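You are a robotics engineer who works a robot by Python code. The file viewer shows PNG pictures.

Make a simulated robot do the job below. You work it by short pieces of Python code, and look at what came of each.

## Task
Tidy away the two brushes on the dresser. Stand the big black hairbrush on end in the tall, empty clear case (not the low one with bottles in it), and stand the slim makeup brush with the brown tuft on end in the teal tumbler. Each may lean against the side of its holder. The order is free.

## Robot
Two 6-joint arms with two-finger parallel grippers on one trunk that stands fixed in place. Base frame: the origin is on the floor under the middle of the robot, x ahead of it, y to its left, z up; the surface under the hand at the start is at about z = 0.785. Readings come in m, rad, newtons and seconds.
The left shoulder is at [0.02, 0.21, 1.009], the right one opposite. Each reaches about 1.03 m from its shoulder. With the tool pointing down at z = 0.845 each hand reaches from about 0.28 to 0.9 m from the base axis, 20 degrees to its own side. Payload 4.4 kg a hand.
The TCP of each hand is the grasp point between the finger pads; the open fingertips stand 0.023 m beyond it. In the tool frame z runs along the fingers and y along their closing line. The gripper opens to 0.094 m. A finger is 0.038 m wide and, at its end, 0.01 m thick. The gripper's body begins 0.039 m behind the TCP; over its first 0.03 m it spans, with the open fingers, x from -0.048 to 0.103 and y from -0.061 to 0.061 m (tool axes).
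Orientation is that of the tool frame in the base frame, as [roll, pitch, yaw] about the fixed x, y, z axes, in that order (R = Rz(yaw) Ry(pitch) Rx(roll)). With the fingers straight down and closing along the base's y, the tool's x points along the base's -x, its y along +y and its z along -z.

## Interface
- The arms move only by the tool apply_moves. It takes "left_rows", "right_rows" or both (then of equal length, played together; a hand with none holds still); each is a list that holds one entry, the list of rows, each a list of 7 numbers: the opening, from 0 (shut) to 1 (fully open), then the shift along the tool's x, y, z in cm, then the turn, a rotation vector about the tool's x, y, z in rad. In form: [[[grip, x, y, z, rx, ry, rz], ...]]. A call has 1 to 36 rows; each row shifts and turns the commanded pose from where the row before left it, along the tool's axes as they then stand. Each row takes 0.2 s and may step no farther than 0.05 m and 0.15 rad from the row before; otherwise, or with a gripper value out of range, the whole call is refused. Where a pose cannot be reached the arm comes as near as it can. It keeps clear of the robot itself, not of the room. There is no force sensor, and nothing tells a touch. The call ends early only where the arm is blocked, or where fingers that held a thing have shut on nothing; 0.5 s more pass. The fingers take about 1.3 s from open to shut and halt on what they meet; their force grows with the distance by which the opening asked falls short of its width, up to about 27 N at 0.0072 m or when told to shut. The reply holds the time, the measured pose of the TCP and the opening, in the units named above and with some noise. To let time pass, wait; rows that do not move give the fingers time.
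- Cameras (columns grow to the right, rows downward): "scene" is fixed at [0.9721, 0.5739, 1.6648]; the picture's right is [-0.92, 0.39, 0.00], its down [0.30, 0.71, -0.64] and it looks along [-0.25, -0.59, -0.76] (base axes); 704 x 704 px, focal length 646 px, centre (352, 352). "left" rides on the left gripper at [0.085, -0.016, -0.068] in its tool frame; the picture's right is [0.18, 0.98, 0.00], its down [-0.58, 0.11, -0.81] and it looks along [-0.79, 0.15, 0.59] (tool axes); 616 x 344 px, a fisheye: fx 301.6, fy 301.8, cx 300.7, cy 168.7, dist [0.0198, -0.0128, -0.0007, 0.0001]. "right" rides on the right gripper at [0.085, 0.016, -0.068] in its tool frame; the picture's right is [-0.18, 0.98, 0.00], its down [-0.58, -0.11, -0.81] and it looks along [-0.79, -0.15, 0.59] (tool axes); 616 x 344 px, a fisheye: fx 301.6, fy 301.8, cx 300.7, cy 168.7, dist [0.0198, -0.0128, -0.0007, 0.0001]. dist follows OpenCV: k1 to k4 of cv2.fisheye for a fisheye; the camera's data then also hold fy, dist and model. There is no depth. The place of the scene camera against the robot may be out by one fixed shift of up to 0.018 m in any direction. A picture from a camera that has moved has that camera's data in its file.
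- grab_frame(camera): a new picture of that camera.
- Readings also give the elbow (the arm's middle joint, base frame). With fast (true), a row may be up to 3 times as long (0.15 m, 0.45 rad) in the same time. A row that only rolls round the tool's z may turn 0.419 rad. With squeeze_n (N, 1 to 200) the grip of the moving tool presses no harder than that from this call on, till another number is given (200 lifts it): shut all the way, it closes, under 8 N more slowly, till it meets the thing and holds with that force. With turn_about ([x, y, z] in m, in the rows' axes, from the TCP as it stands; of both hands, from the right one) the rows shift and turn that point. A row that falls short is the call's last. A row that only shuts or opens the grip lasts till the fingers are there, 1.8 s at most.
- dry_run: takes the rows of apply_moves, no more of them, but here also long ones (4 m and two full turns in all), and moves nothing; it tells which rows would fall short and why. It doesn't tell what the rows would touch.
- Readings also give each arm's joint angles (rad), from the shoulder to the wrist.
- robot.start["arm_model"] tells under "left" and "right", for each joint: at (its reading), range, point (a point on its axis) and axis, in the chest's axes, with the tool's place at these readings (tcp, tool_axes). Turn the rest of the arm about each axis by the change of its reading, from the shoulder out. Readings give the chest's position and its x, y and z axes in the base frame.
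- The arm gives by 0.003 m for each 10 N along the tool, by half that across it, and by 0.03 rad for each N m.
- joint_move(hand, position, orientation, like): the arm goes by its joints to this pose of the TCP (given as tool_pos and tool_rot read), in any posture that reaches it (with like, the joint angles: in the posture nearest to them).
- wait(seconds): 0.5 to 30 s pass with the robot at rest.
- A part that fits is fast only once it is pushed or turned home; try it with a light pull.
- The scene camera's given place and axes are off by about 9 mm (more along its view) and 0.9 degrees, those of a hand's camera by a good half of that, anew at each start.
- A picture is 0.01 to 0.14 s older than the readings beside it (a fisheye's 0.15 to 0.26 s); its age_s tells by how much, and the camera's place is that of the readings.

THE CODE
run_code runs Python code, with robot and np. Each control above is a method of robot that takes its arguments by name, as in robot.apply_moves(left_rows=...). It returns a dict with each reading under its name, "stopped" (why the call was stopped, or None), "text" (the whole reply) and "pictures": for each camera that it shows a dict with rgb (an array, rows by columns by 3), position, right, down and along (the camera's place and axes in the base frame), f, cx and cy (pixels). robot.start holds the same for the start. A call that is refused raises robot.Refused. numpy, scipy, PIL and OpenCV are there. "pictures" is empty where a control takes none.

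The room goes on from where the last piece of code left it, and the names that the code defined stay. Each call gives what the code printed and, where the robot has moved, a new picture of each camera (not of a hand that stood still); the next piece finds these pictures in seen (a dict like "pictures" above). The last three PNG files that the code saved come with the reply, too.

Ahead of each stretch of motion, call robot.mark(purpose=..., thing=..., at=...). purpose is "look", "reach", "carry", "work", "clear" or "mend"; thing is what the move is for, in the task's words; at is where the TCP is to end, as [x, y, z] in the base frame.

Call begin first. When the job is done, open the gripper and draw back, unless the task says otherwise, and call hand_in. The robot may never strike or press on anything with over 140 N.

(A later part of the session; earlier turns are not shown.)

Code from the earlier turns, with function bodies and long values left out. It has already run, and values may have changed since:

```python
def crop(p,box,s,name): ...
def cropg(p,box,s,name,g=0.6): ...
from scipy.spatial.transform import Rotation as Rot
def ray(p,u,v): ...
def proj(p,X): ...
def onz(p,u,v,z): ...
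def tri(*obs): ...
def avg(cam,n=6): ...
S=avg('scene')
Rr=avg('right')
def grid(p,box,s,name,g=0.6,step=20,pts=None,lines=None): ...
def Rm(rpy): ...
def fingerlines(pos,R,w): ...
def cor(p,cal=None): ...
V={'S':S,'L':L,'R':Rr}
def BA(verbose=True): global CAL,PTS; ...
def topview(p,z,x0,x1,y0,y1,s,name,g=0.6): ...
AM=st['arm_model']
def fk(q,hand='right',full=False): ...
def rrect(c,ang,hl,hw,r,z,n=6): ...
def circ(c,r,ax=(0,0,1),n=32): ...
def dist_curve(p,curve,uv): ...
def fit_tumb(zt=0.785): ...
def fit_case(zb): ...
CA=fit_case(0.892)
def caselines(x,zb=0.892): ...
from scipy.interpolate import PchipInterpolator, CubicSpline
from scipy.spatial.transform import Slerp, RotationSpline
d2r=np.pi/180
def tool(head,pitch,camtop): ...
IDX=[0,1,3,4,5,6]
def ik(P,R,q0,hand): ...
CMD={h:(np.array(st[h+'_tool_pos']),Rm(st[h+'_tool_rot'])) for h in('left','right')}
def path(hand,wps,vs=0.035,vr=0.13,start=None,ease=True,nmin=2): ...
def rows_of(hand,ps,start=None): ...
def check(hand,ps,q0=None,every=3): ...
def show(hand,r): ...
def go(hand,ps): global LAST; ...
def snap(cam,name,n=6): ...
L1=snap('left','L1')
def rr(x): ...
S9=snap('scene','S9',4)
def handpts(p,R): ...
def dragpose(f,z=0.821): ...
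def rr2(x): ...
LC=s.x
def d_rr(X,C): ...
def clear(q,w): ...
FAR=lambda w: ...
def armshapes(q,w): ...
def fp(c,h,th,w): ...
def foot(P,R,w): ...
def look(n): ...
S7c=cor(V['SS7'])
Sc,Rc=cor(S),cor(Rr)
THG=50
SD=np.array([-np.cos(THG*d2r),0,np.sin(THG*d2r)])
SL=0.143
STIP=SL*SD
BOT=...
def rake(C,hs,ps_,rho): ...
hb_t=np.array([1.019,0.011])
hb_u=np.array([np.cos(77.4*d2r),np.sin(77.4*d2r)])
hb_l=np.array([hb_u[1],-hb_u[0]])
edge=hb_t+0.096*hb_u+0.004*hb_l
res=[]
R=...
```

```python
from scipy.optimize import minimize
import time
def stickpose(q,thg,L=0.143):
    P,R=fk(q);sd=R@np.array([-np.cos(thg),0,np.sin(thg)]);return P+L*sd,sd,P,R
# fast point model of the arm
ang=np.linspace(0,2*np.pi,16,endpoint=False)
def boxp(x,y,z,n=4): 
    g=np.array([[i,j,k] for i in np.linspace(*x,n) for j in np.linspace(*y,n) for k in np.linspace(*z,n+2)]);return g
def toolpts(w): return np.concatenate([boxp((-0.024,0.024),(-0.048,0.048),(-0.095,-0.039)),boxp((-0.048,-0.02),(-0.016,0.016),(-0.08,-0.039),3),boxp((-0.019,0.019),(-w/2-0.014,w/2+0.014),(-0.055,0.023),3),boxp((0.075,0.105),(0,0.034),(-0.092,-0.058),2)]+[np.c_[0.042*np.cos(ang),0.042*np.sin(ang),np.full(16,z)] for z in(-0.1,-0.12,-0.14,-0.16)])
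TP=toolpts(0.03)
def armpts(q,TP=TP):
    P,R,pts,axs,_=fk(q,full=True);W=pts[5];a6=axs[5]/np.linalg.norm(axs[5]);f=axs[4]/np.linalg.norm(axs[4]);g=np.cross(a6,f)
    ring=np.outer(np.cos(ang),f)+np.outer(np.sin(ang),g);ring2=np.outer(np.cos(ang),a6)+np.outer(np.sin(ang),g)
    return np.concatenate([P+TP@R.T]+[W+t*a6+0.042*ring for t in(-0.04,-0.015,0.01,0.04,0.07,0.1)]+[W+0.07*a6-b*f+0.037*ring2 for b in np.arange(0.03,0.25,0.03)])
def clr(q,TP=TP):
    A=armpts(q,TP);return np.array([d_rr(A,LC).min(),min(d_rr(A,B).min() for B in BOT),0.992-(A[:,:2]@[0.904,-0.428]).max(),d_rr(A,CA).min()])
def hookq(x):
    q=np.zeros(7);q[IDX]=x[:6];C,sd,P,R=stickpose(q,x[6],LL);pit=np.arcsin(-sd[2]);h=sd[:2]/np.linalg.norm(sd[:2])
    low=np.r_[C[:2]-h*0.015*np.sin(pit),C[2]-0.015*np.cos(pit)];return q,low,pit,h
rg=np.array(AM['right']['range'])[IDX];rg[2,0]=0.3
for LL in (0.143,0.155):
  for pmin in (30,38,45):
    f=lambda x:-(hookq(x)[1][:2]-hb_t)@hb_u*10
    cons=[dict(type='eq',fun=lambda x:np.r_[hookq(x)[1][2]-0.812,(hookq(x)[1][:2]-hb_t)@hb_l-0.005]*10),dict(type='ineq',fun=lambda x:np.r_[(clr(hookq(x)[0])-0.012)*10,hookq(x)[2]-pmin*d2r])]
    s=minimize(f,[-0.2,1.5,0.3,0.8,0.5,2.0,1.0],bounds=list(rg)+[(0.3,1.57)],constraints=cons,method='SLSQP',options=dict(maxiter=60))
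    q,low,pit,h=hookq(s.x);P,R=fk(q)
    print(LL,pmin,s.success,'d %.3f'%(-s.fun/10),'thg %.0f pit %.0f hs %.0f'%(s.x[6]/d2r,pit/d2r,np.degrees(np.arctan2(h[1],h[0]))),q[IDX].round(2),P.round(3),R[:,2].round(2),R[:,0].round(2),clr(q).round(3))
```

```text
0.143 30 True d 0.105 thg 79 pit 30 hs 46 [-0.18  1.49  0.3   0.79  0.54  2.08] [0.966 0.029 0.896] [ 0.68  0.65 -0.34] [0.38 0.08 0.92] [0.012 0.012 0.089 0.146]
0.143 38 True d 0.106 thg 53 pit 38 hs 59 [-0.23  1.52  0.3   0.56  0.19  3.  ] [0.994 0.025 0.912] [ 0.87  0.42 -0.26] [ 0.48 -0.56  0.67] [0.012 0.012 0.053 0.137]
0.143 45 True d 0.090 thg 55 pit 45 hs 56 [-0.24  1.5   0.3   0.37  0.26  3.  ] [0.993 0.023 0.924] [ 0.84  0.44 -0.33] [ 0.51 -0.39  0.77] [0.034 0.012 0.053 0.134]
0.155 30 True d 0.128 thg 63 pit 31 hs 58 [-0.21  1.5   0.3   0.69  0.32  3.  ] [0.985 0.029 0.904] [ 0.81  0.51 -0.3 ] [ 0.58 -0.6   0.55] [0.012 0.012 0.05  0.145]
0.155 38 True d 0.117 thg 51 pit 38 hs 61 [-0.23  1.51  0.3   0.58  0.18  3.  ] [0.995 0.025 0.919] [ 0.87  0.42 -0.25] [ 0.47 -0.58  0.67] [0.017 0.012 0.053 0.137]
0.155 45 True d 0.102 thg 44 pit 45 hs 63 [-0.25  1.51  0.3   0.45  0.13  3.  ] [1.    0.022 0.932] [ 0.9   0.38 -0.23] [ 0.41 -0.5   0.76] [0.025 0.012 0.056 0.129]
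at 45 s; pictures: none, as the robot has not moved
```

```python
THG=60
stk=np.array([0.548,-0.297,0.946])
for h in (45,60,75):
    R=tool(h,THG,True);q,e=ik(stk,R,[0,0.7,0,2,1,0.5,1.2],'right');print(h,q[IDX].round(2),e)
Rs=tool(62,THG,True);Ppre=stk-0.075*Rs[:,2]
P0_,R0_=CMD['right']
ps=path('right',[(P0_+[-0.01,-0.01,0.07],tool(48,35,True),0.3),(np.array([0.78,-0.17,1.01]),tool(54,50,True),0.6),(Ppre+[0.03,0.02,0.015],Rs,0.6),(Ppre,Rs,0.6)],vs=0.035)
qs=check('right',ps)
for q,p in zip(qs,ps):
    A=armpts(q,toolpts(0.056));print(p[0].round(3),clr(q,toolpts(p[2]*0.094)).round(3),d_rr(A,np.array([0.548,-0.297,0,.018,.018,.018,0.962])).min().round(3),d_rr(A,np.array([0.607,-0.56,0,.09,.09,.09,1.1])).min().round(3))
print(robot.dry_run(right_rows=[rows_of('right',ps)])['text'])
```

```text
45 [0.09 0.41 2.07 0.22 0.31 2.01] 4.9512037176630314e-12
60 [0.11 0.44 1.99 0.29 0.5  1.69] 2.735853861763916e-15
75 [0.12 0.47 1.92 0.28 0.67 1.47] 4.896819571898947e-13
0 [ 0.953 -0.055  0.833] wr [ 0.85  -0.166  0.925] [-0.08  1.49  0.33  0.6   0.69  1.93] err 0.0000 dq 0.04
3 [ 0.921 -0.081  0.927] wr [ 0.831 -0.185  1.038] [-0.12  1.22  0.67  0.44  0.7   2.04] err 0.0000 dq 0.14
6 [ 0.848 -0.127  0.985] wr [ 0.77  -0.225  1.11 ] [-0.12  0.95  1.05  0.37  0.67  2.04] err 0.0000 dq 0.12
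9 [ 0.764 -0.18   1.012] wr [ 0.7   -0.271  1.15 ] [-0.09  0.74  1.35  0.29  0.68  2.01] err 0.0000 dq 0.10
12 [ 0.676 -0.236  1.021] wr [ 0.625 -0.319  1.169] [-0.03  0.56  1.61  0.23  0.69  1.94] err 0.0000 dq 0.08
15 [ 0.588 -0.292  1.026] wr [ 0.546 -0.371  1.178] [0.05 0.39 1.82 0.21 0.7  1.83] err 0.0000 dq 0.07
18 [ 0.53  -0.33   1.011] wr [ 0.489 -0.408  1.164] [0.14 0.31 1.95 0.24 0.67 1.71] err 0.0000 dq 0.03
[ 0.953 -0.055  0.833] [0.016 0.05  0.067 0.221] 0.12 0.271
[ 0.948 -0.06   0.867] [0.017 0.059 0.069 0.219] 0.135 0.267
[ 0.939 -0.068  0.9  ] [0.027 0.065 0.073 0.219] 0.156 0.261
[ 0.921 -0.081  0.927] [0.044 0.07  0.083 0.224] 0.177 0.253
[ 0.899 -0.095  0.949] [0.04  0.086 0.096 0.232] 0.2 0.246
[ 0.874 -0.111  0.969] [0.05  0.11  0.111 0.245] 0.217 0.245
[ 0.848 -0.127  0.985] [0.065 0.137 0.126 0.261] 0.204 0.226
[ 0.821 -0.144  0.998] [0.079 0.165 0.143 0.281] 0.195 0.204
[ 0.793 -0.162  1.007] [0.088 0.192 0.16  0.305] 0.184 0.185
[ 0.764 -0.18   1.012] [0.093 0.219 0.178 0.332] 0.166 0.167
[ 0.735 -0.199  1.016] [0.096 0.247 0.196 0.356] 0.142 0.151
[ 0.705 -0.218  1.019] [0.099 0.275 0.214 0.379] 0.116 0.138
[ 0.676 -0.236  1.021] [0.102 0.303 0.232 0.403] 0.093 0.127
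[ 0.647 -0.255  1.023] [0.109 0.33  0.251 0.43 ] 0.074 0.11
[ 0.617 -0.273  1.025] [0.123 0.359 0.269 0.457] 0.046 0.094
[ 0.588 -0.292  1.026] [0.14  0.388 0.287 0.486] 0.034 0.081
[ 0.559 -0.311  1.026] [0.156 0.419 0.306 0.516] 0.035 0.073
[ 0.54  -0.324  1.017] [0.163 0.436 0.318 0.535] 0.03 0.066
[ 0.53  -0.33   1.011] [0.166 0.445 0.323 0.544] 0.03 0.063
every row is in reach
at 45 s; pictures: scene
```

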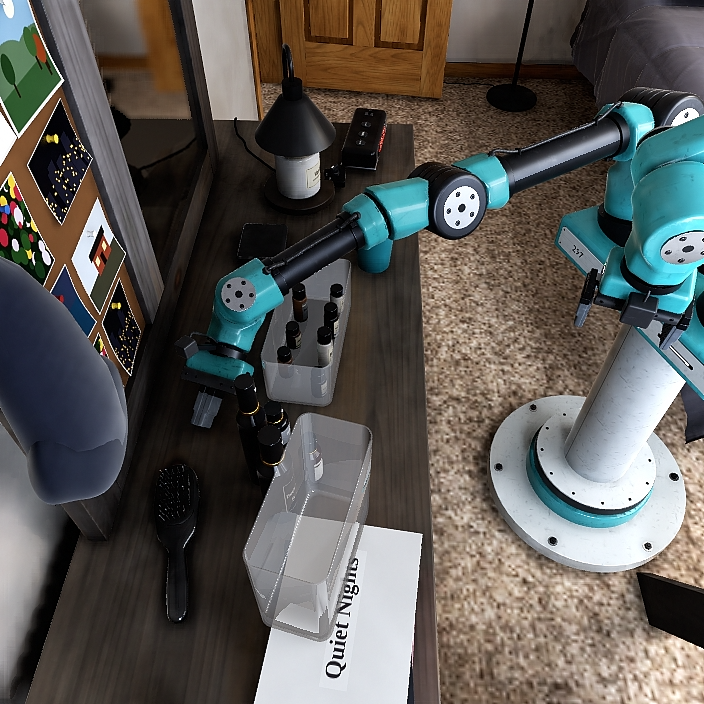

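```python
Rs=tool(55,THG,True);Ppre=stk+[0,0,0.068]
ps=path('right',[(P0_+[-0.01,-0.01,0.07],tool(48,35,True),0.3),(np.array([0.78,-0.17,1.005]),tool(52,50,True),0.6),(Ppre,Rs,0.6)],vs=0.035)
robot.mark(purpose='mend',thing='makeup brush',at=stk.tolist())
r=go('right',ps);r=robot.wait(seconds=0.5);show('right',r)
R8=snap('right','R8',5);S8_=snap('scene','SS8',5)
ln=[circ([0.548,-0.297,0.96],0.0135),circ([0.548,-0.298,0.892],0.0404)]
grid(cor(R8),(150,30,450,250),4,'a.png',g=0.55,lines=ln)
grid(cor(S8_),(320,120,440,290),6,'b.png',g=0.6,lines=ln)
```

```text
right t 48.5 stopped None pos [ 0.5441 -0.2949  1.0132] err mm [-3.9  2.1 -0.8] rot [-0.001 -0.005 -0.004] w 0.0546
right t 49.0 stopped None pos [ 0.5445 -0.2948  1.0133] err mm [-3.5  2.2 -0.7] rot [-0.003 -0.003 -0.003] w 0.0546
at 49 s; pictures: scene, right, a.png, b.png
```

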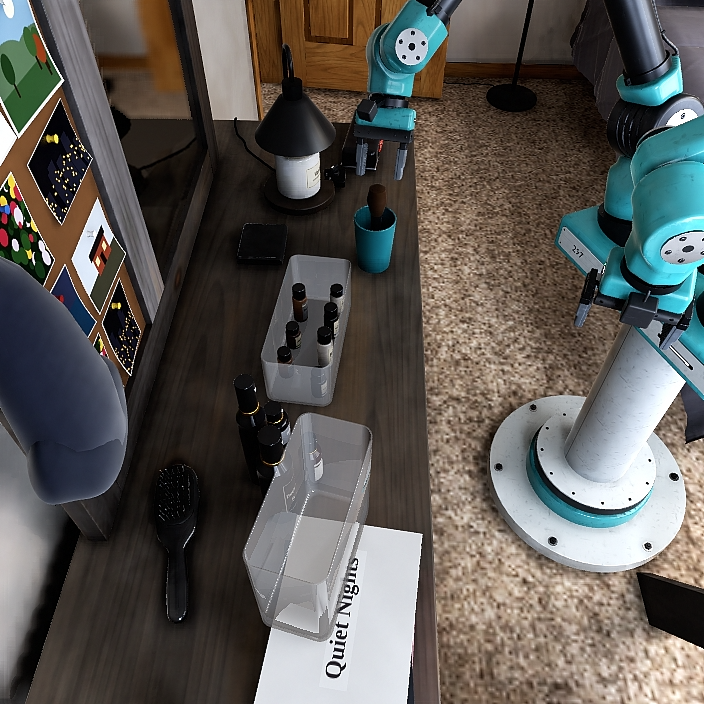

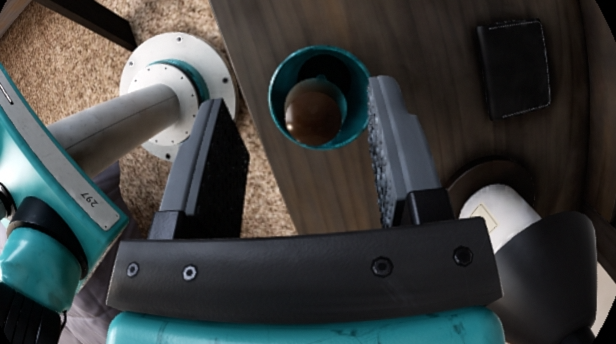

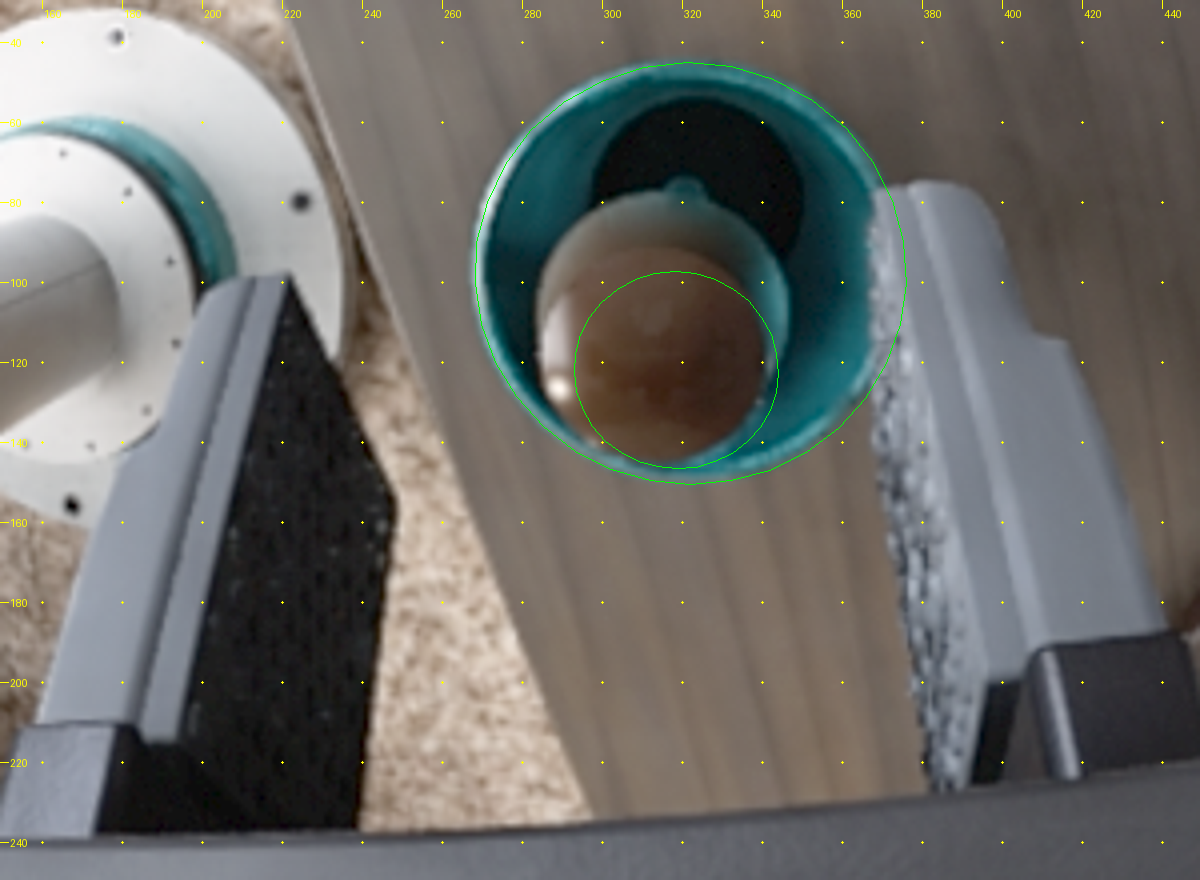

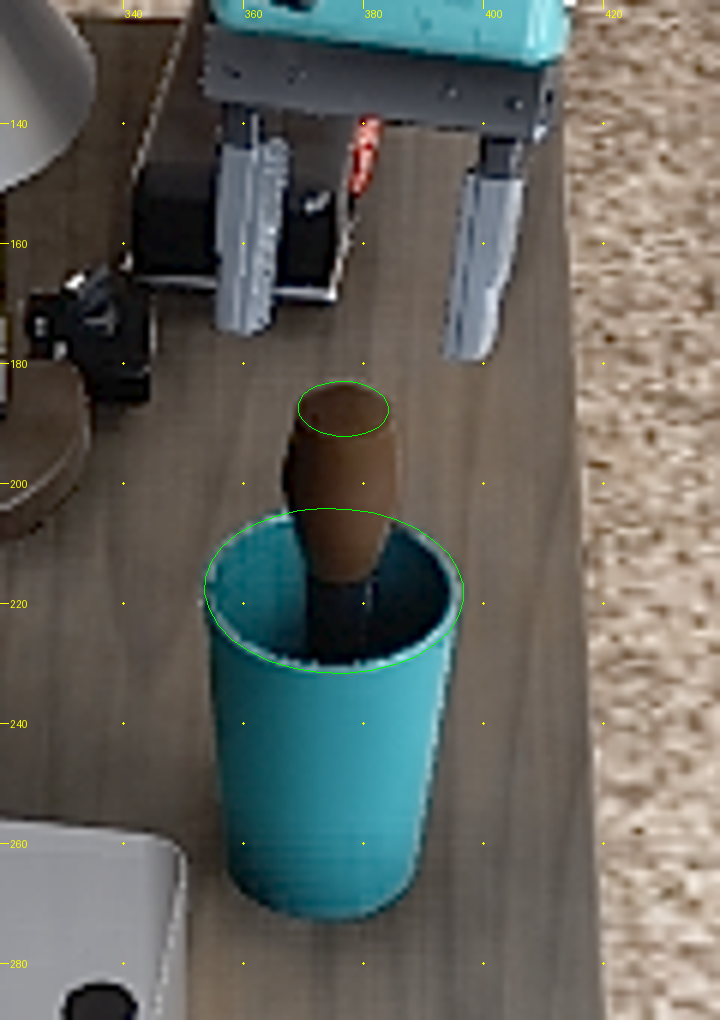

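```python
top_,e=tri((cor(R8),313,117.5),(cor(S8_),377,187.7));print(top_,e,onz(cor(R8),320.5,78.5,0.791))
bias=np.array(r['right_tool_pos'])-CMD['right'][0]
stk=np.r_[top_[:2],top_[2]-0.015]
Pk=stk-0.7*bias
ps=path('right',[(Pk,Rs,0.6)],vs=0.022)
robot.mark(purpose='mend',thing='makeup brush',at=stk.tolist())
KW=dict(squeeze_n=25);r=go('right',ps+[(Pk,Rs,0.0)]);KW={}
R9=snap('right','R9',5);S9_=snap('scene','SS9',5)
grid(cor(R9),(150,0,450,250),4,'a.png',g=0.5)
grid(cor(S9_),(320,120,440,290),6,'b.png',g=0.6,lines=ln)
```

```text
[ 0.549  -0.2927  0.963 ] [0.0006, 0.0006] [ 0.5482 -0.2931  0.791 ]
right t 51.0 stopped None pos [ 0.5503 -0.2934  0.9482] err mm [-1.1  0.9 -0.3] rot [-0.003 -0.004 -0.004] w 0.0398
at 51 s; pictures: scene, right, a.png, b.png
```

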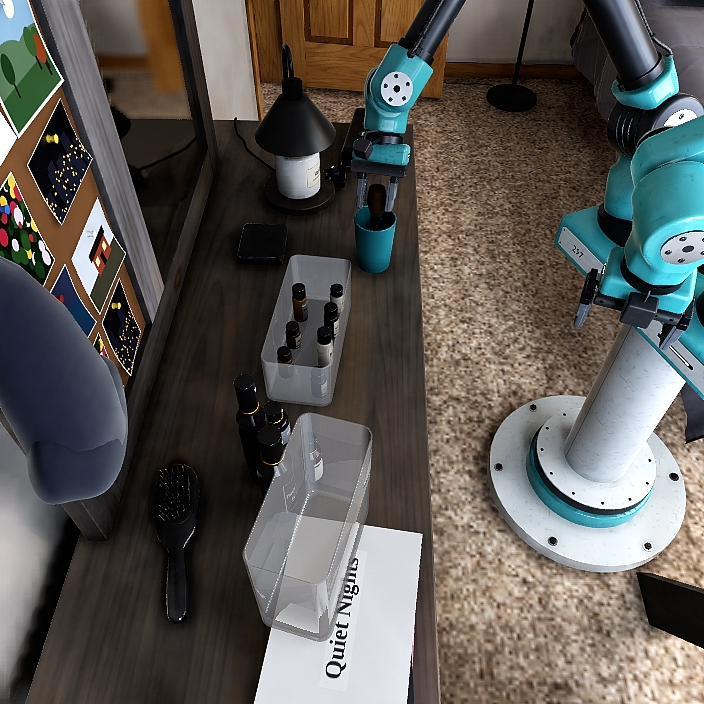

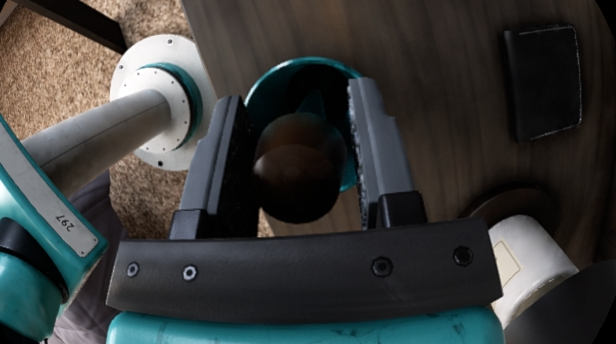

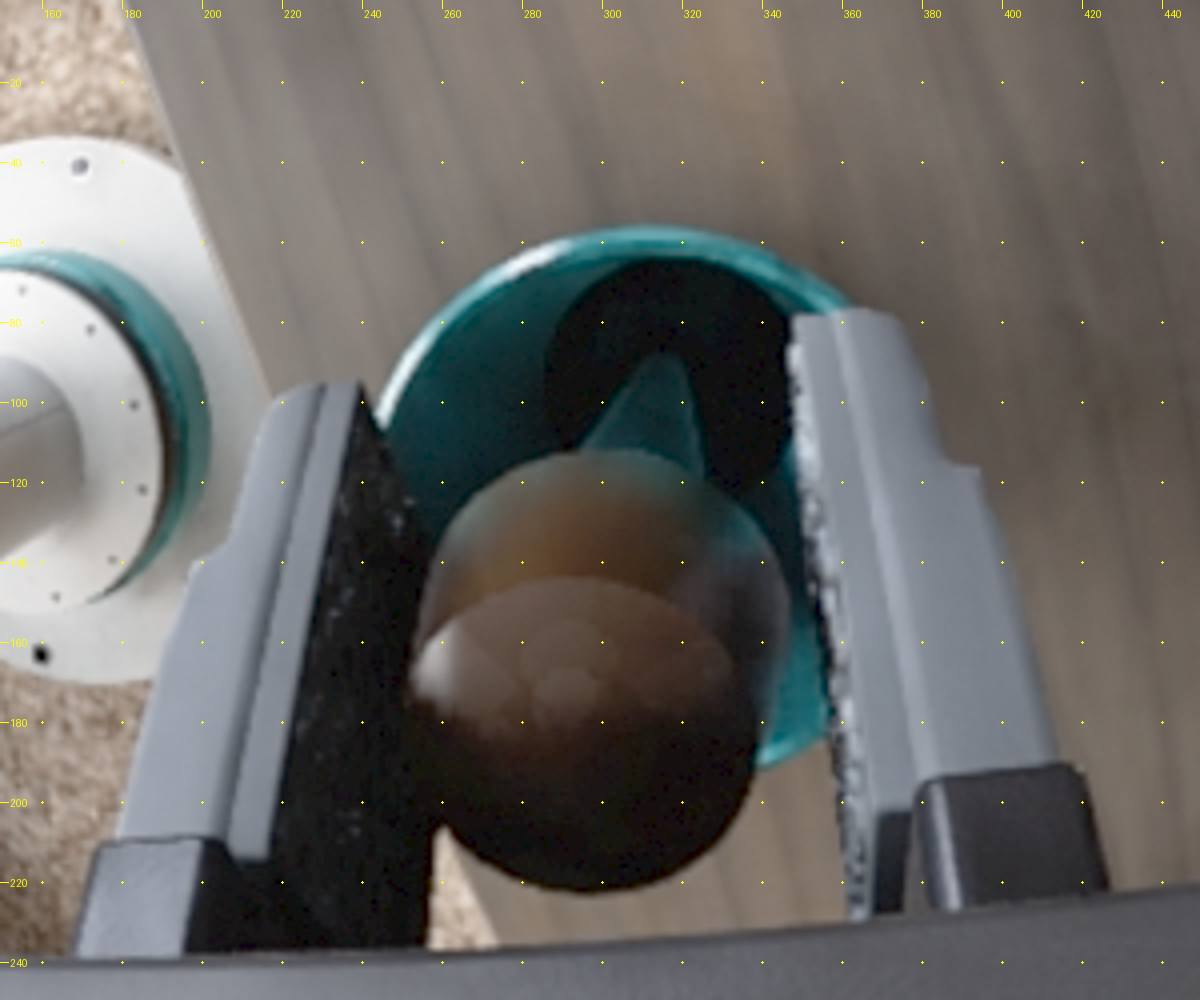

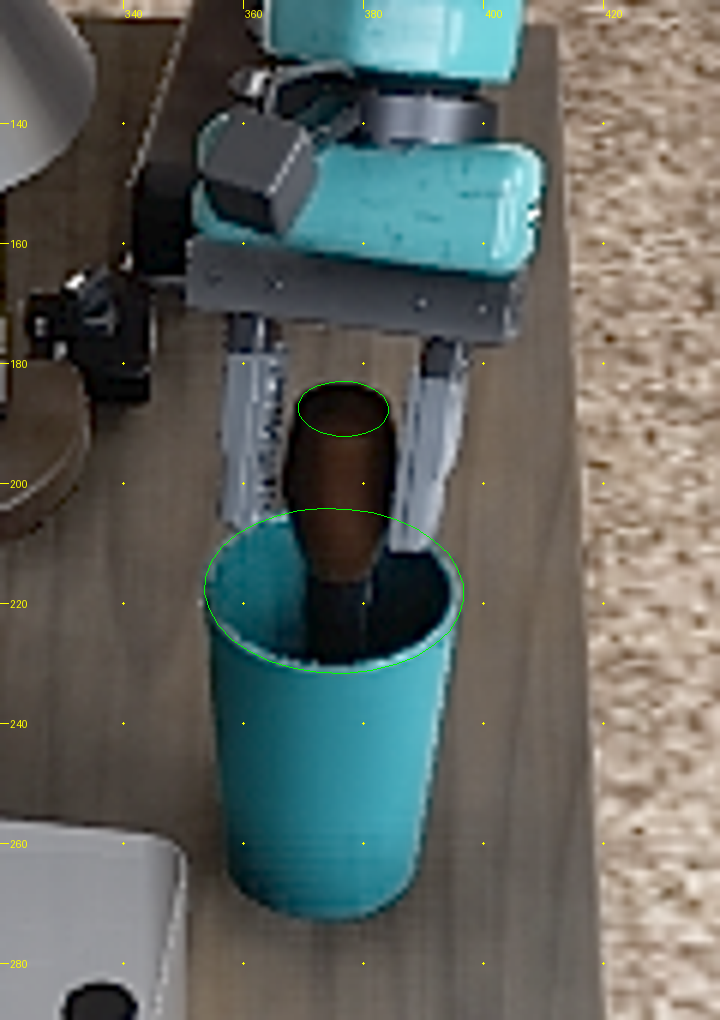

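```python
Rs=tool(88,THG,True);Pk=Pk+[-0.001,0.0007,0]
ps=[(*CMD['right'],0.56)]+path('right',[(Pk,Rs,0.56)],start=(*CMD['right'],0.56),vr=0.13)
qs=check('right',ps);print(d_rr(armpts(qs[-1]),np.array([0.607,-0.56,0,.09,.09,.09,1.1])).min())
robot.mark(purpose='mend',thing='makeup brush',at=stk.tolist())
r=go('right',ps+[(Pk,Rs,0.0)])
R9=snap('right','R9',5);S9_=snap('scene','SS9',5)
grid(cor(R9),(150,0,450,250),4,'a.png',g=0.5)
```

```text
0 [ 0.551 -0.294  0.948] wr [ 0.501 -0.367  1.102] [0.1  0.43 2.   0.27 0.44 1.8 ] err 0.0000 dq 0.01
3 [ 0.551 -0.294  0.948] wr [ 0.525 -0.379  1.102] [0.12 0.46 1.92 0.28 0.65 1.51] err 0.0000 dq 0.10
6 [ 0.55  -0.294  0.948] wr [ 0.547 -0.382  1.102] [0.12 0.5  1.86 0.24 0.8  1.32] err 0.0000 dq 0.03
0.04016201869445917
right t 53.7 stopped None pos [ 0.5484 -0.2924  0.9478] err mm [-2.   1.2 -0.7] rot [ 0.    -0.006  0.001] w 0.0276
at 54 s; pictures: scene, right, a.png
```

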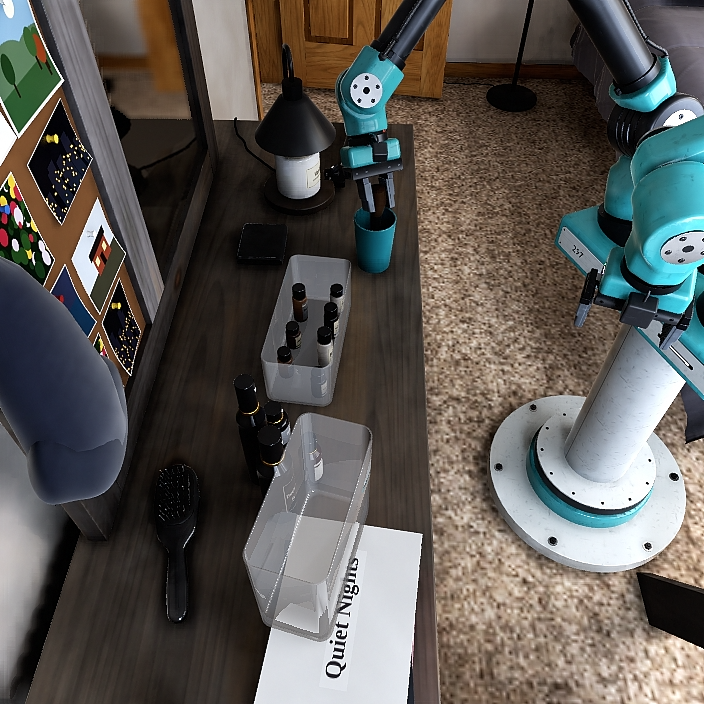

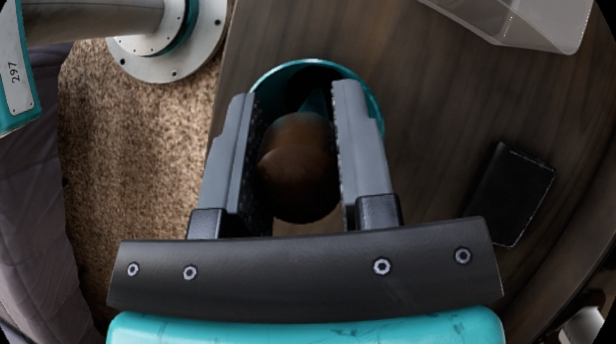

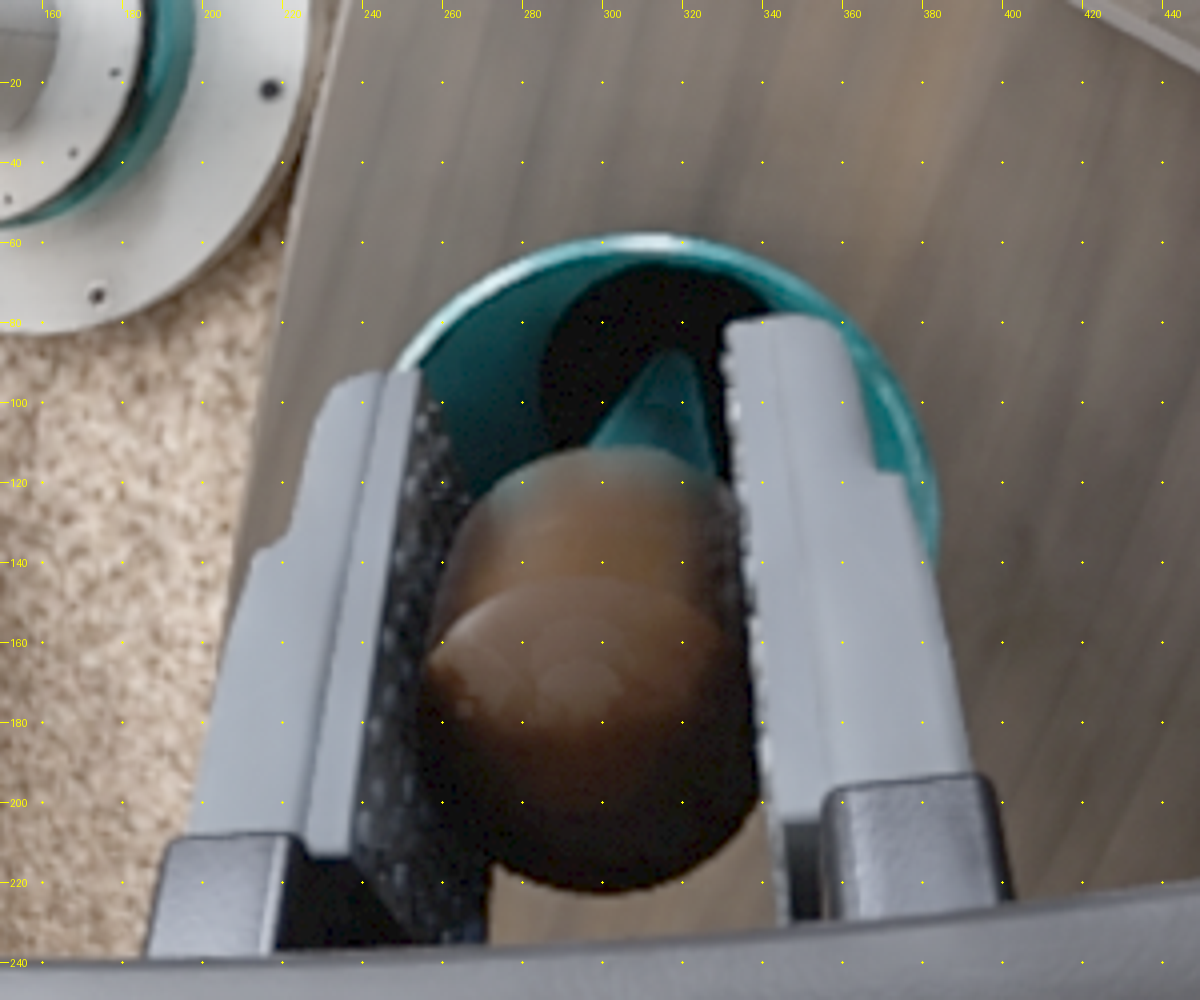

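```python
Pm,Rmm=np.array(r['right_tool_pos']),Rm(r['right_tool_rot']);PICK=(Pm.copy(),Rmm.copy(),CMD['right'])
tipw=onz(cor(R9),317,92,0.791);STIP=Rmm.T@(tipw-Pm);print(STIP);STIP[1]=0;SD=STIP/np.linalg.norm(STIP);SN=np.cross([0,1,0],SD)
CORN=np.array([STIP+a*0.014*np.array([0,1,0])+b*0.0155*SN for a in(1,-1) for b in(1,-1)])
def lowc(P,R):
    X=P+CORN@R.T;return X[np.argmin(X[:,2])]
def q7(x):
    q=np.zeros(7);q[IDX]=x;return q
rg=np.array(AM['right']['range'])[IDX];rg[2,0]=0.31;rg[4,0]=0.25;rg[5,1]=2.9
sols={}
for pmin in (31,35,39):
  for lat in (-0.004,0.004):
    f=lambda x:-(lowc(*fk(q7(x)))[:2]-hb_t)@hb_u*10
    cons=[dict(type='eq',fun=lambda x:np.r_[lowc(*fk(q7(x)))[2]-0.811,(lowc(*fk(q7(x)))[:2]-hb_t)@hb_l-lat]*10),dict(type='ineq',fun=lambda x:np.r_[(clr(q7(x))-0.013)*10,-(fk(q7(x))[1]@SD)[2]-np.sin(pmin*d2r)])]
    s=minimize(f,[-0.21,1.5,0.31,0.69,0.32,2.8],bounds=list(rg),constraints=cons,method='SLSQP',options=dict(maxiter=80))
    q=q7(s.x);P,R=fk(q);sd=R@SD;sols[pmin,lat]=q
    print(pmin,lat,s.success,'d %.3f'%(-s.fun/10),'pit %.0f hs %.0f'%(np.degrees(np.arcsin(-sd[2])),np.degrees(np.arctan2(sd[1],sd[0]))),q[IDX].round(2),P.round(3),R[:,2].round(2),R[:,1].round(2),clr(q).round(3))
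    X=P+CORN@R.T;print('   ',np.c_[(X[:,:2]-hb_t)@hb_u,(X[:,:2]-hb_t)@hb_l,X[:,2]].round(3).tolist())
```

```text
[-0.0792  0.0019  0.1353]
31 -0.004 True d 0.129 pit 32 hs 59 [-0.21  1.5   0.31  0.77  0.28  2.9 ] [0.987 0.027 0.909] [ 0.83  0.49 -0.27] [ 0.13 -0.63 -0.77] [0.013 0.013 0.051 0.145]
    [[0.127, 0.025, 0.822], [0.129, -0.004, 0.811], [0.143, 0.017, 0.844], [0.145, -0.011, 0.833]]
31 0.004 True d 0.125 pit 32 hs 57 [-0.21  1.5   0.31  0.75  0.25  2.89] [0.989 0.026 0.911] [ 0.84  0.47 -0.26] [ 0.14 -0.65 -0.75] [0.013 0.013 0.052 0.146]
    [[0.123, 0.032, 0.823], [0.125, 0.004, 0.811], [0.14, 0.025, 0.844], [0.142, -0.004, 0.832]]
35 -0.004 True d 0.121 pit 35 hs 59 [-0.22  1.49  0.31  0.67  0.31  2.9 ] [0.986 0.026 0.917] [ 0.82  0.5  -0.29] [ 0.17 -0.68 -0.71] [0.023 0.013 0.05  0.145]
    [[0.121, 0.024, 0.824], [0.121, -0.004, 0.811], [0.138, 0.016, 0.844], [0.138, -0.013, 0.831]]
35 0.004 True d 0.119 pit 35 hs 56 [-0.22  1.49  0.31  0.66  0.27  2.9 ] [0.989 0.025 0.917] [ 0.83  0.48 -0.28] [ 0.17 -0.7  -0.7 ] [0.021 0.013 0.051 0.146]
    [[0.118, 0.032, 0.824], [0.119, 0.004, 0.811], [0.136, 0.023, 0.844], [0.137, -0.005, 0.831]]
39 -0.004 True d 0.110 pit 39 hs 58 [-0.22  1.48  0.31  0.57  0.34  2.9 ] [0.986 0.024 0.925] [ 0.8   0.51 -0.32] [ 0.21 -0.74 -0.64] [0.035 0.013 0.05  0.145]
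    [[0.112, 0.024, 0.825], [0.11, -0.004, 0.811], [0.131, 0.013, 0.843], [0.129, -0.014, 0.829]]
39 0.004 True d 0.109 pit 39 hs 56 [-0.23  1.48  0.31  0.56  0.3   2.9 ] [0.989 0.024 0.926] [ 0.82  0.48 -0.31] [ 0.21 -0.75 -0.62] [0.033 0.013 0.051 0.145]
    [[0.111, 0.031, 0.825], [0.109, 0.004, 0.811], [0.13, 0.021, 0.843], [0.128, -0.006, 0.828]]
at 54 s; pictures: none, as the robot has not moved
```

```python
qh=sols[35,0.004];Ph,Rh=fk(qh)
STP=np.concatenate([CORN-t*SD for t in np.linspace(0,0.17,9)]);TPS=np.concatenate([TP,STP])
Pover=Ph+[-0.012,-0.018,0.04];qo,e=ik(Pover,Rh,qh,'right');print(qo[IDX].round(2),e,clr(qo,TPS))
P0_,R0_=CMD['right']
psl=path('right',[(P0_+[0,0,0.125],R0_,0)],vs=0.025)[:-2]
ql=check('right',psl,every=10)[-1]
q1,_=ik(P0_+[0.02,0.01,0.14],tool(84,57,True),ql,'right')
q2,_=ik(np.array([0.78,-0.2,1.07]),tool(55,42,True),q1,'right')
q3,_=ik(np.array([0.925,-0.075,1.0]),Slerp([0,1],Rot.from_matrix([tool(55,42,True),Rh]))(0.65).as_matrix(),q2,'right')
def jpath(qs,g,vs=0.03,vr=0.1,vq=0.14):
    qs=np.array(qs);T=np.r_[0,np.cumsum([max(np.linalg.norm(fk(a)[0]-fk(b)[0])/vs,np.abs(a-b).max()/vq) for a,b in zip(qs[:-1],qs[1:])])]
    F=PchipInterpolator(T,qs);n=2
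    while True:
        w=np.minimum(1,np.arange(n,0,-1)*0.3)
        if w.sum()>=T[-1]:break
        n+=1
    Qs=[F(t) for t in np.cumsum(w)/w.sum()*T[-1]];return [(*fk(q),g) for q in Qs],Qs
ps2,qs2=jpath([ql,q1,q2,q3,qo],0)
TUC=np.array([0.548,-0.298,0,.041,.041,.041,0.893])
for (p,R,g),q in zip(ps2,qs2): print(p.round(3),'tip',(p+R@STIP).round(3),q[IDX].round(2),clr(q,TPS).round(3),d_rr(p+STP@R.T,TUC).min().round(3))
rows=rows_of('right',psl+ps2);print(len(rows),np.abs(np.array(rows)).max(0));print(robot.dry_run(right_rows=[rows])['text'])
```

```text
[-0.21  1.34  0.51  0.82  0.24  2.73] 1.5699102508763696e-08 [0.0623 0.0284 0.0542 0.1569]
0 [ 0.55  -0.294  0.96 ] wr [ 0.547 -0.382  1.113] [0.11 0.48 1.85 0.24 0.82 1.33] err 0.0000 dq 0.03
4 [ 0.55  -0.294  1.049] wr [ 0.547 -0.382  1.203] [0.05 0.37 1.78 0.21 0.99 1.44] err 0.0000 dq 0.04
[ 0.562 -0.287  1.076] tip [ 0.561 -0.282  0.919] [0.03 0.36 1.72 0.24 1.04 1.49] [0.088 0.388 0.277 0.497] 0.026
[ 0.58  -0.281  1.098] tip [ 0.583 -0.272  0.941] [0.02 0.36 1.66 0.27 1.05 1.54] [0.08  0.37  0.269 0.494] 0.047
[ 0.603 -0.275  1.11 ] tip [ 0.61  -0.262  0.954] [0.01 0.38 1.61 0.3  1.03 1.58] [0.075 0.348 0.259 0.487] 0.06
[ 0.629 -0.267  1.115] tip [ 0.64  -0.25   0.959] [-0.    0.42  1.55  0.33  1.01  1.63] [0.072 0.322 0.246 0.464] 0.077
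[ 0.658 -0.257  1.112] tip [ 0.673 -0.236  0.957] [-0.01  0.46  1.49  0.35  0.97  1.67] [0.066 0.293 0.231 0.439] 0.099
[ 0.688 -0.245  1.104] tip [ 0.706 -0.221  0.95 ] [-0.02  0.52  1.43  0.38  0.92  1.71] [0.056 0.263 0.216 0.414] 0.126
[ 0.718 -0.232  1.092] tip [ 0.739 -0.204  0.939] [-0.03  0.58  1.37  0.41  0.87  1.76] [0.046 0.232 0.197 0.385] 0.157
[ 0.747 -0.218  1.081] tip [ 0.77  -0.186  0.929] [-0.04  0.64  1.31  0.44  0.83  1.81] [0.035 0.199 0.178 0.358] 0.191
[ 0.774 -0.204  1.072] tip [ 0.8   -0.166  0.922] [-0.04  0.69  1.25  0.47  0.78  1.86] [0.027 0.167 0.16  0.332] 0.223
[ 0.798 -0.188  1.066] tip [ 0.828 -0.144  0.918] [-0.05  0.74  1.19  0.51  0.74  1.91] [0.024 0.139 0.145 0.306] 0.253
[ 0.821 -0.171  1.058] tip [ 0.853 -0.117  0.914] [-0.06  0.8   1.13  0.58  0.7   1.96] [0.023 0.11  0.13  0.278] 0.283
[ 0.843 -0.152  1.05 ] tip [ 0.878 -0.088  0.91 ] [-0.07  0.85  1.07  0.64  0.66  2.01] [0.023 0.086 0.112 0.25 ] 0.309
[ 0.864 -0.132  1.04 ] tip [ 0.901 -0.059  0.906] [-0.08  0.91  1.01  0.72  0.62  2.07] [0.034 0.066 0.097 0.225] 0.332
[ 0.884 -0.113  1.029] tip [ 0.924 -0.031  0.901] [-0.09  0.96  0.95  0.78  0.58  2.13] [0.059 0.05  0.083 0.205] 0.352
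[ 0.903 -0.095  1.016] tip [ 0.947 -0.006  0.894] [-0.1   1.02  0.89  0.82  0.53  2.2 ] [0.083 0.052 0.07  0.19 ] 0.369
[ 0.922 -0.078  1.003] tip [0.969 0.015 0.886] [-0.12  1.08  0.82  0.85  0.48  2.28] [0.092 0.048 0.06  0.178] 0.387
[ 0.939 -0.06   0.989] tip [0.992 0.036 0.877] [-0.14  1.15  0.74  0.85  0.43  2.37] [0.08  0.054 0.053 0.171] 0.406
[ 0.955 -0.038  0.977] tip [1.013 0.062 0.871] [-0.16  1.22  0.66  0.84  0.36  2.49] [0.072 0.06  0.049 0.166] 0.427
[ 0.967 -0.016  0.967] tip [1.031 0.088 0.869] [-0.18  1.28  0.59  0.84  0.3   2.61] [0.067 0.048 0.05  0.164] 0.446
[ 0.974 -0.001  0.96 ] tip [1.043 0.106 0.868] [-0.2   1.32  0.54  0.83  0.26  2.69] [0.065 0.034 0.052 0.162] 0.459
[0.977 0.007 0.957] tip [1.048 0.114 0.867] [-0.21  1.34  0.51  0.82  0.24  2.73] [0.062 0.028 0.054 0.157] 0.466
26 [0.     1.9669 2.5197 2.9424 0.0506 0.0617 0.1054]
every row is in reach
at 54 s; pictures: scene
```

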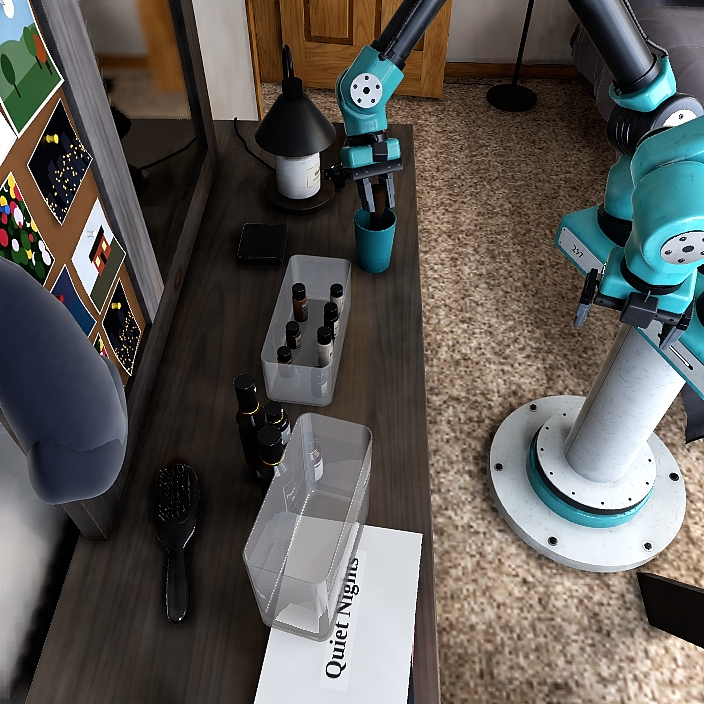

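```python
robot.mark(purpose='mend',thing='hairbrush',at=Ph.tolist())
r=go('right',psl+ps2)
if not r['stopped']:
    r=robot.wait(seconds=0.5);show('right',r)
def sticklines(P,R):
    c=P+CORN@R.T;t=c-0.15*(R@SD);return [[c[0],c[1],c[3],c[2],c[0]]]+[[a,b] for a,b in zip(c,t)]
def look2(n,box=(110,260,340,640),s=3.2):
    Rn=snap('right','R%d'%n,5);Sn=snap('scene','SS%d'%n,5);P,R=np.array(r['right_tool_pos']),Rm(r['right_tool_rot'])
    grid(cor(Rn),(140,0,480,230),3.5,'a.png',g=0.42,pts=[P+R@STIP])
    grid(cor(Sn),box,s,'b.png',g=0.5,lines=sticklines(P,R))
look2(10)
```

```text
right t 59.3 stopped None pos [0.9743 0.0091 0.9575] err mm [-2.8  2.   0.1] rot [-0.004 -0.002 -0.002] w 0.0274
right t 59.8 stopped None pos [0.9742 0.0088 0.9575] err mm [-2.9  1.7  0.1] rot [-0.004 -0.001  0.001] w 0.0274
at 60 s; pictures: scene, right, a.png, b.png
```

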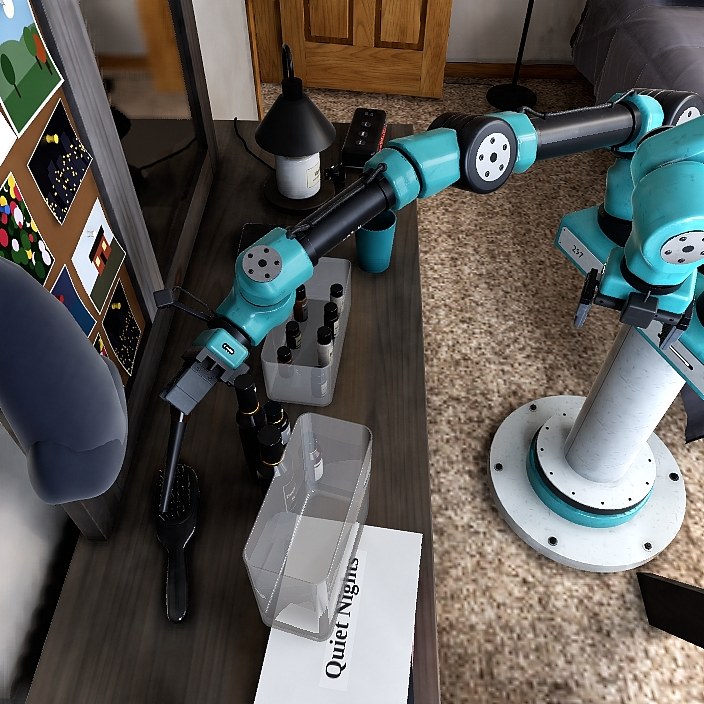

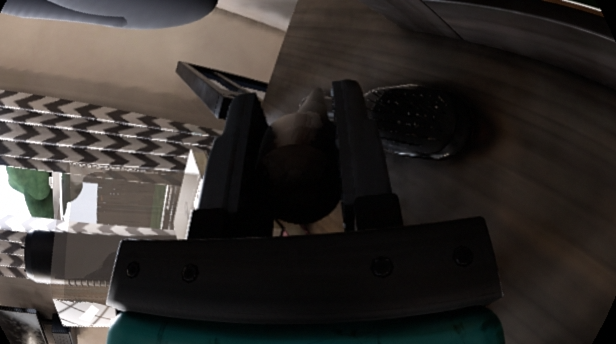

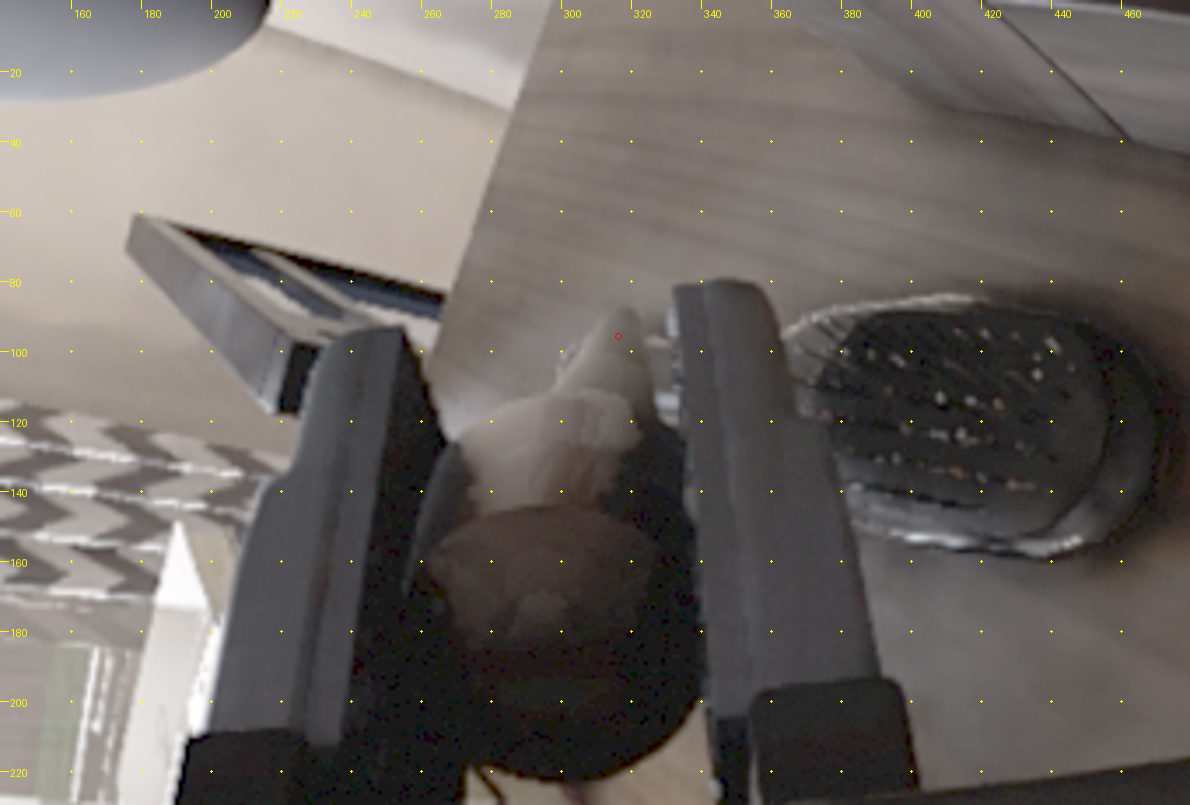

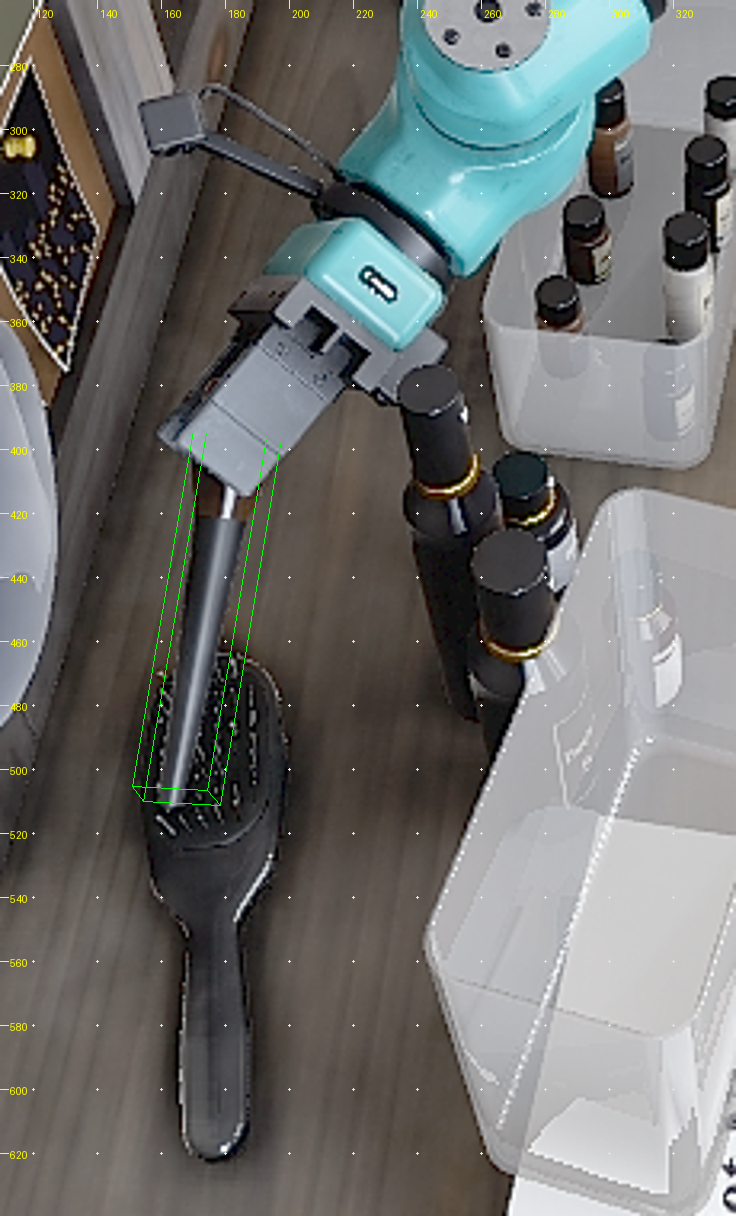

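```python
Phc=Ph+[0.0015,-0.001,0]
ps=path('right',[(Phc+[-0.001,-0.001,0.016],Rh,0),(Phc,Rh,0)],vs=0.011)
qs=check('right',ps);print([clr(q,TPS).round(3).tolist() for q in qs])
t=robot.dry_run(right_rows=[rows_of('right',ps)])['text'];print(t)
if 'every row is in reach' in t:
    r=go('right',ps);r=robot.wait(seconds=0.5);show('right',r);look2(11)
```

```text
0 [0.98  0.011 0.954] wr [ 0.832 -0.074  1.004] [-0.21  1.36  0.48  0.78  0.24  2.78] err 0.0000 dq 0.07
3 [0.99  0.024 0.929] wr [ 0.843 -0.061  0.978] [-0.22  1.48  0.31  0.63  0.27  2.93] err 0.0000 dq 0.04
5 [0.991 0.024 0.917] wr [ 0.843 -0.061  0.967] [-0.22  1.5   0.29  0.63  0.28  2.93] err 0.0000 dq 0.01
[[0.059, 0.026, 0.053, 0.155], [0.051, 0.022, 0.052, 0.151], [0.042, 0.019, 0.05, 0.148], [0.032, 0.015, 0.05, 0.147], [0.025, 0.015, 0.049, 0.147], [0.021, 0.015, 0.049, 0.147]]
every row is in reach
right t 61.5 stopped None pos [0.9905 0.0252 0.9188] err mm [-0.1  1.1  1.4] rot [-0.004 -0.001 -0.001] w 0.0274
right t 62.0 stopped None pos [0.9903 0.0253 0.9165] err mm [-0.3  1.2 -0.9] rot [-0.004 -0.001  0.001] w 0.0274
at 62 s; pictures: scene, right, a.png, b.png
```

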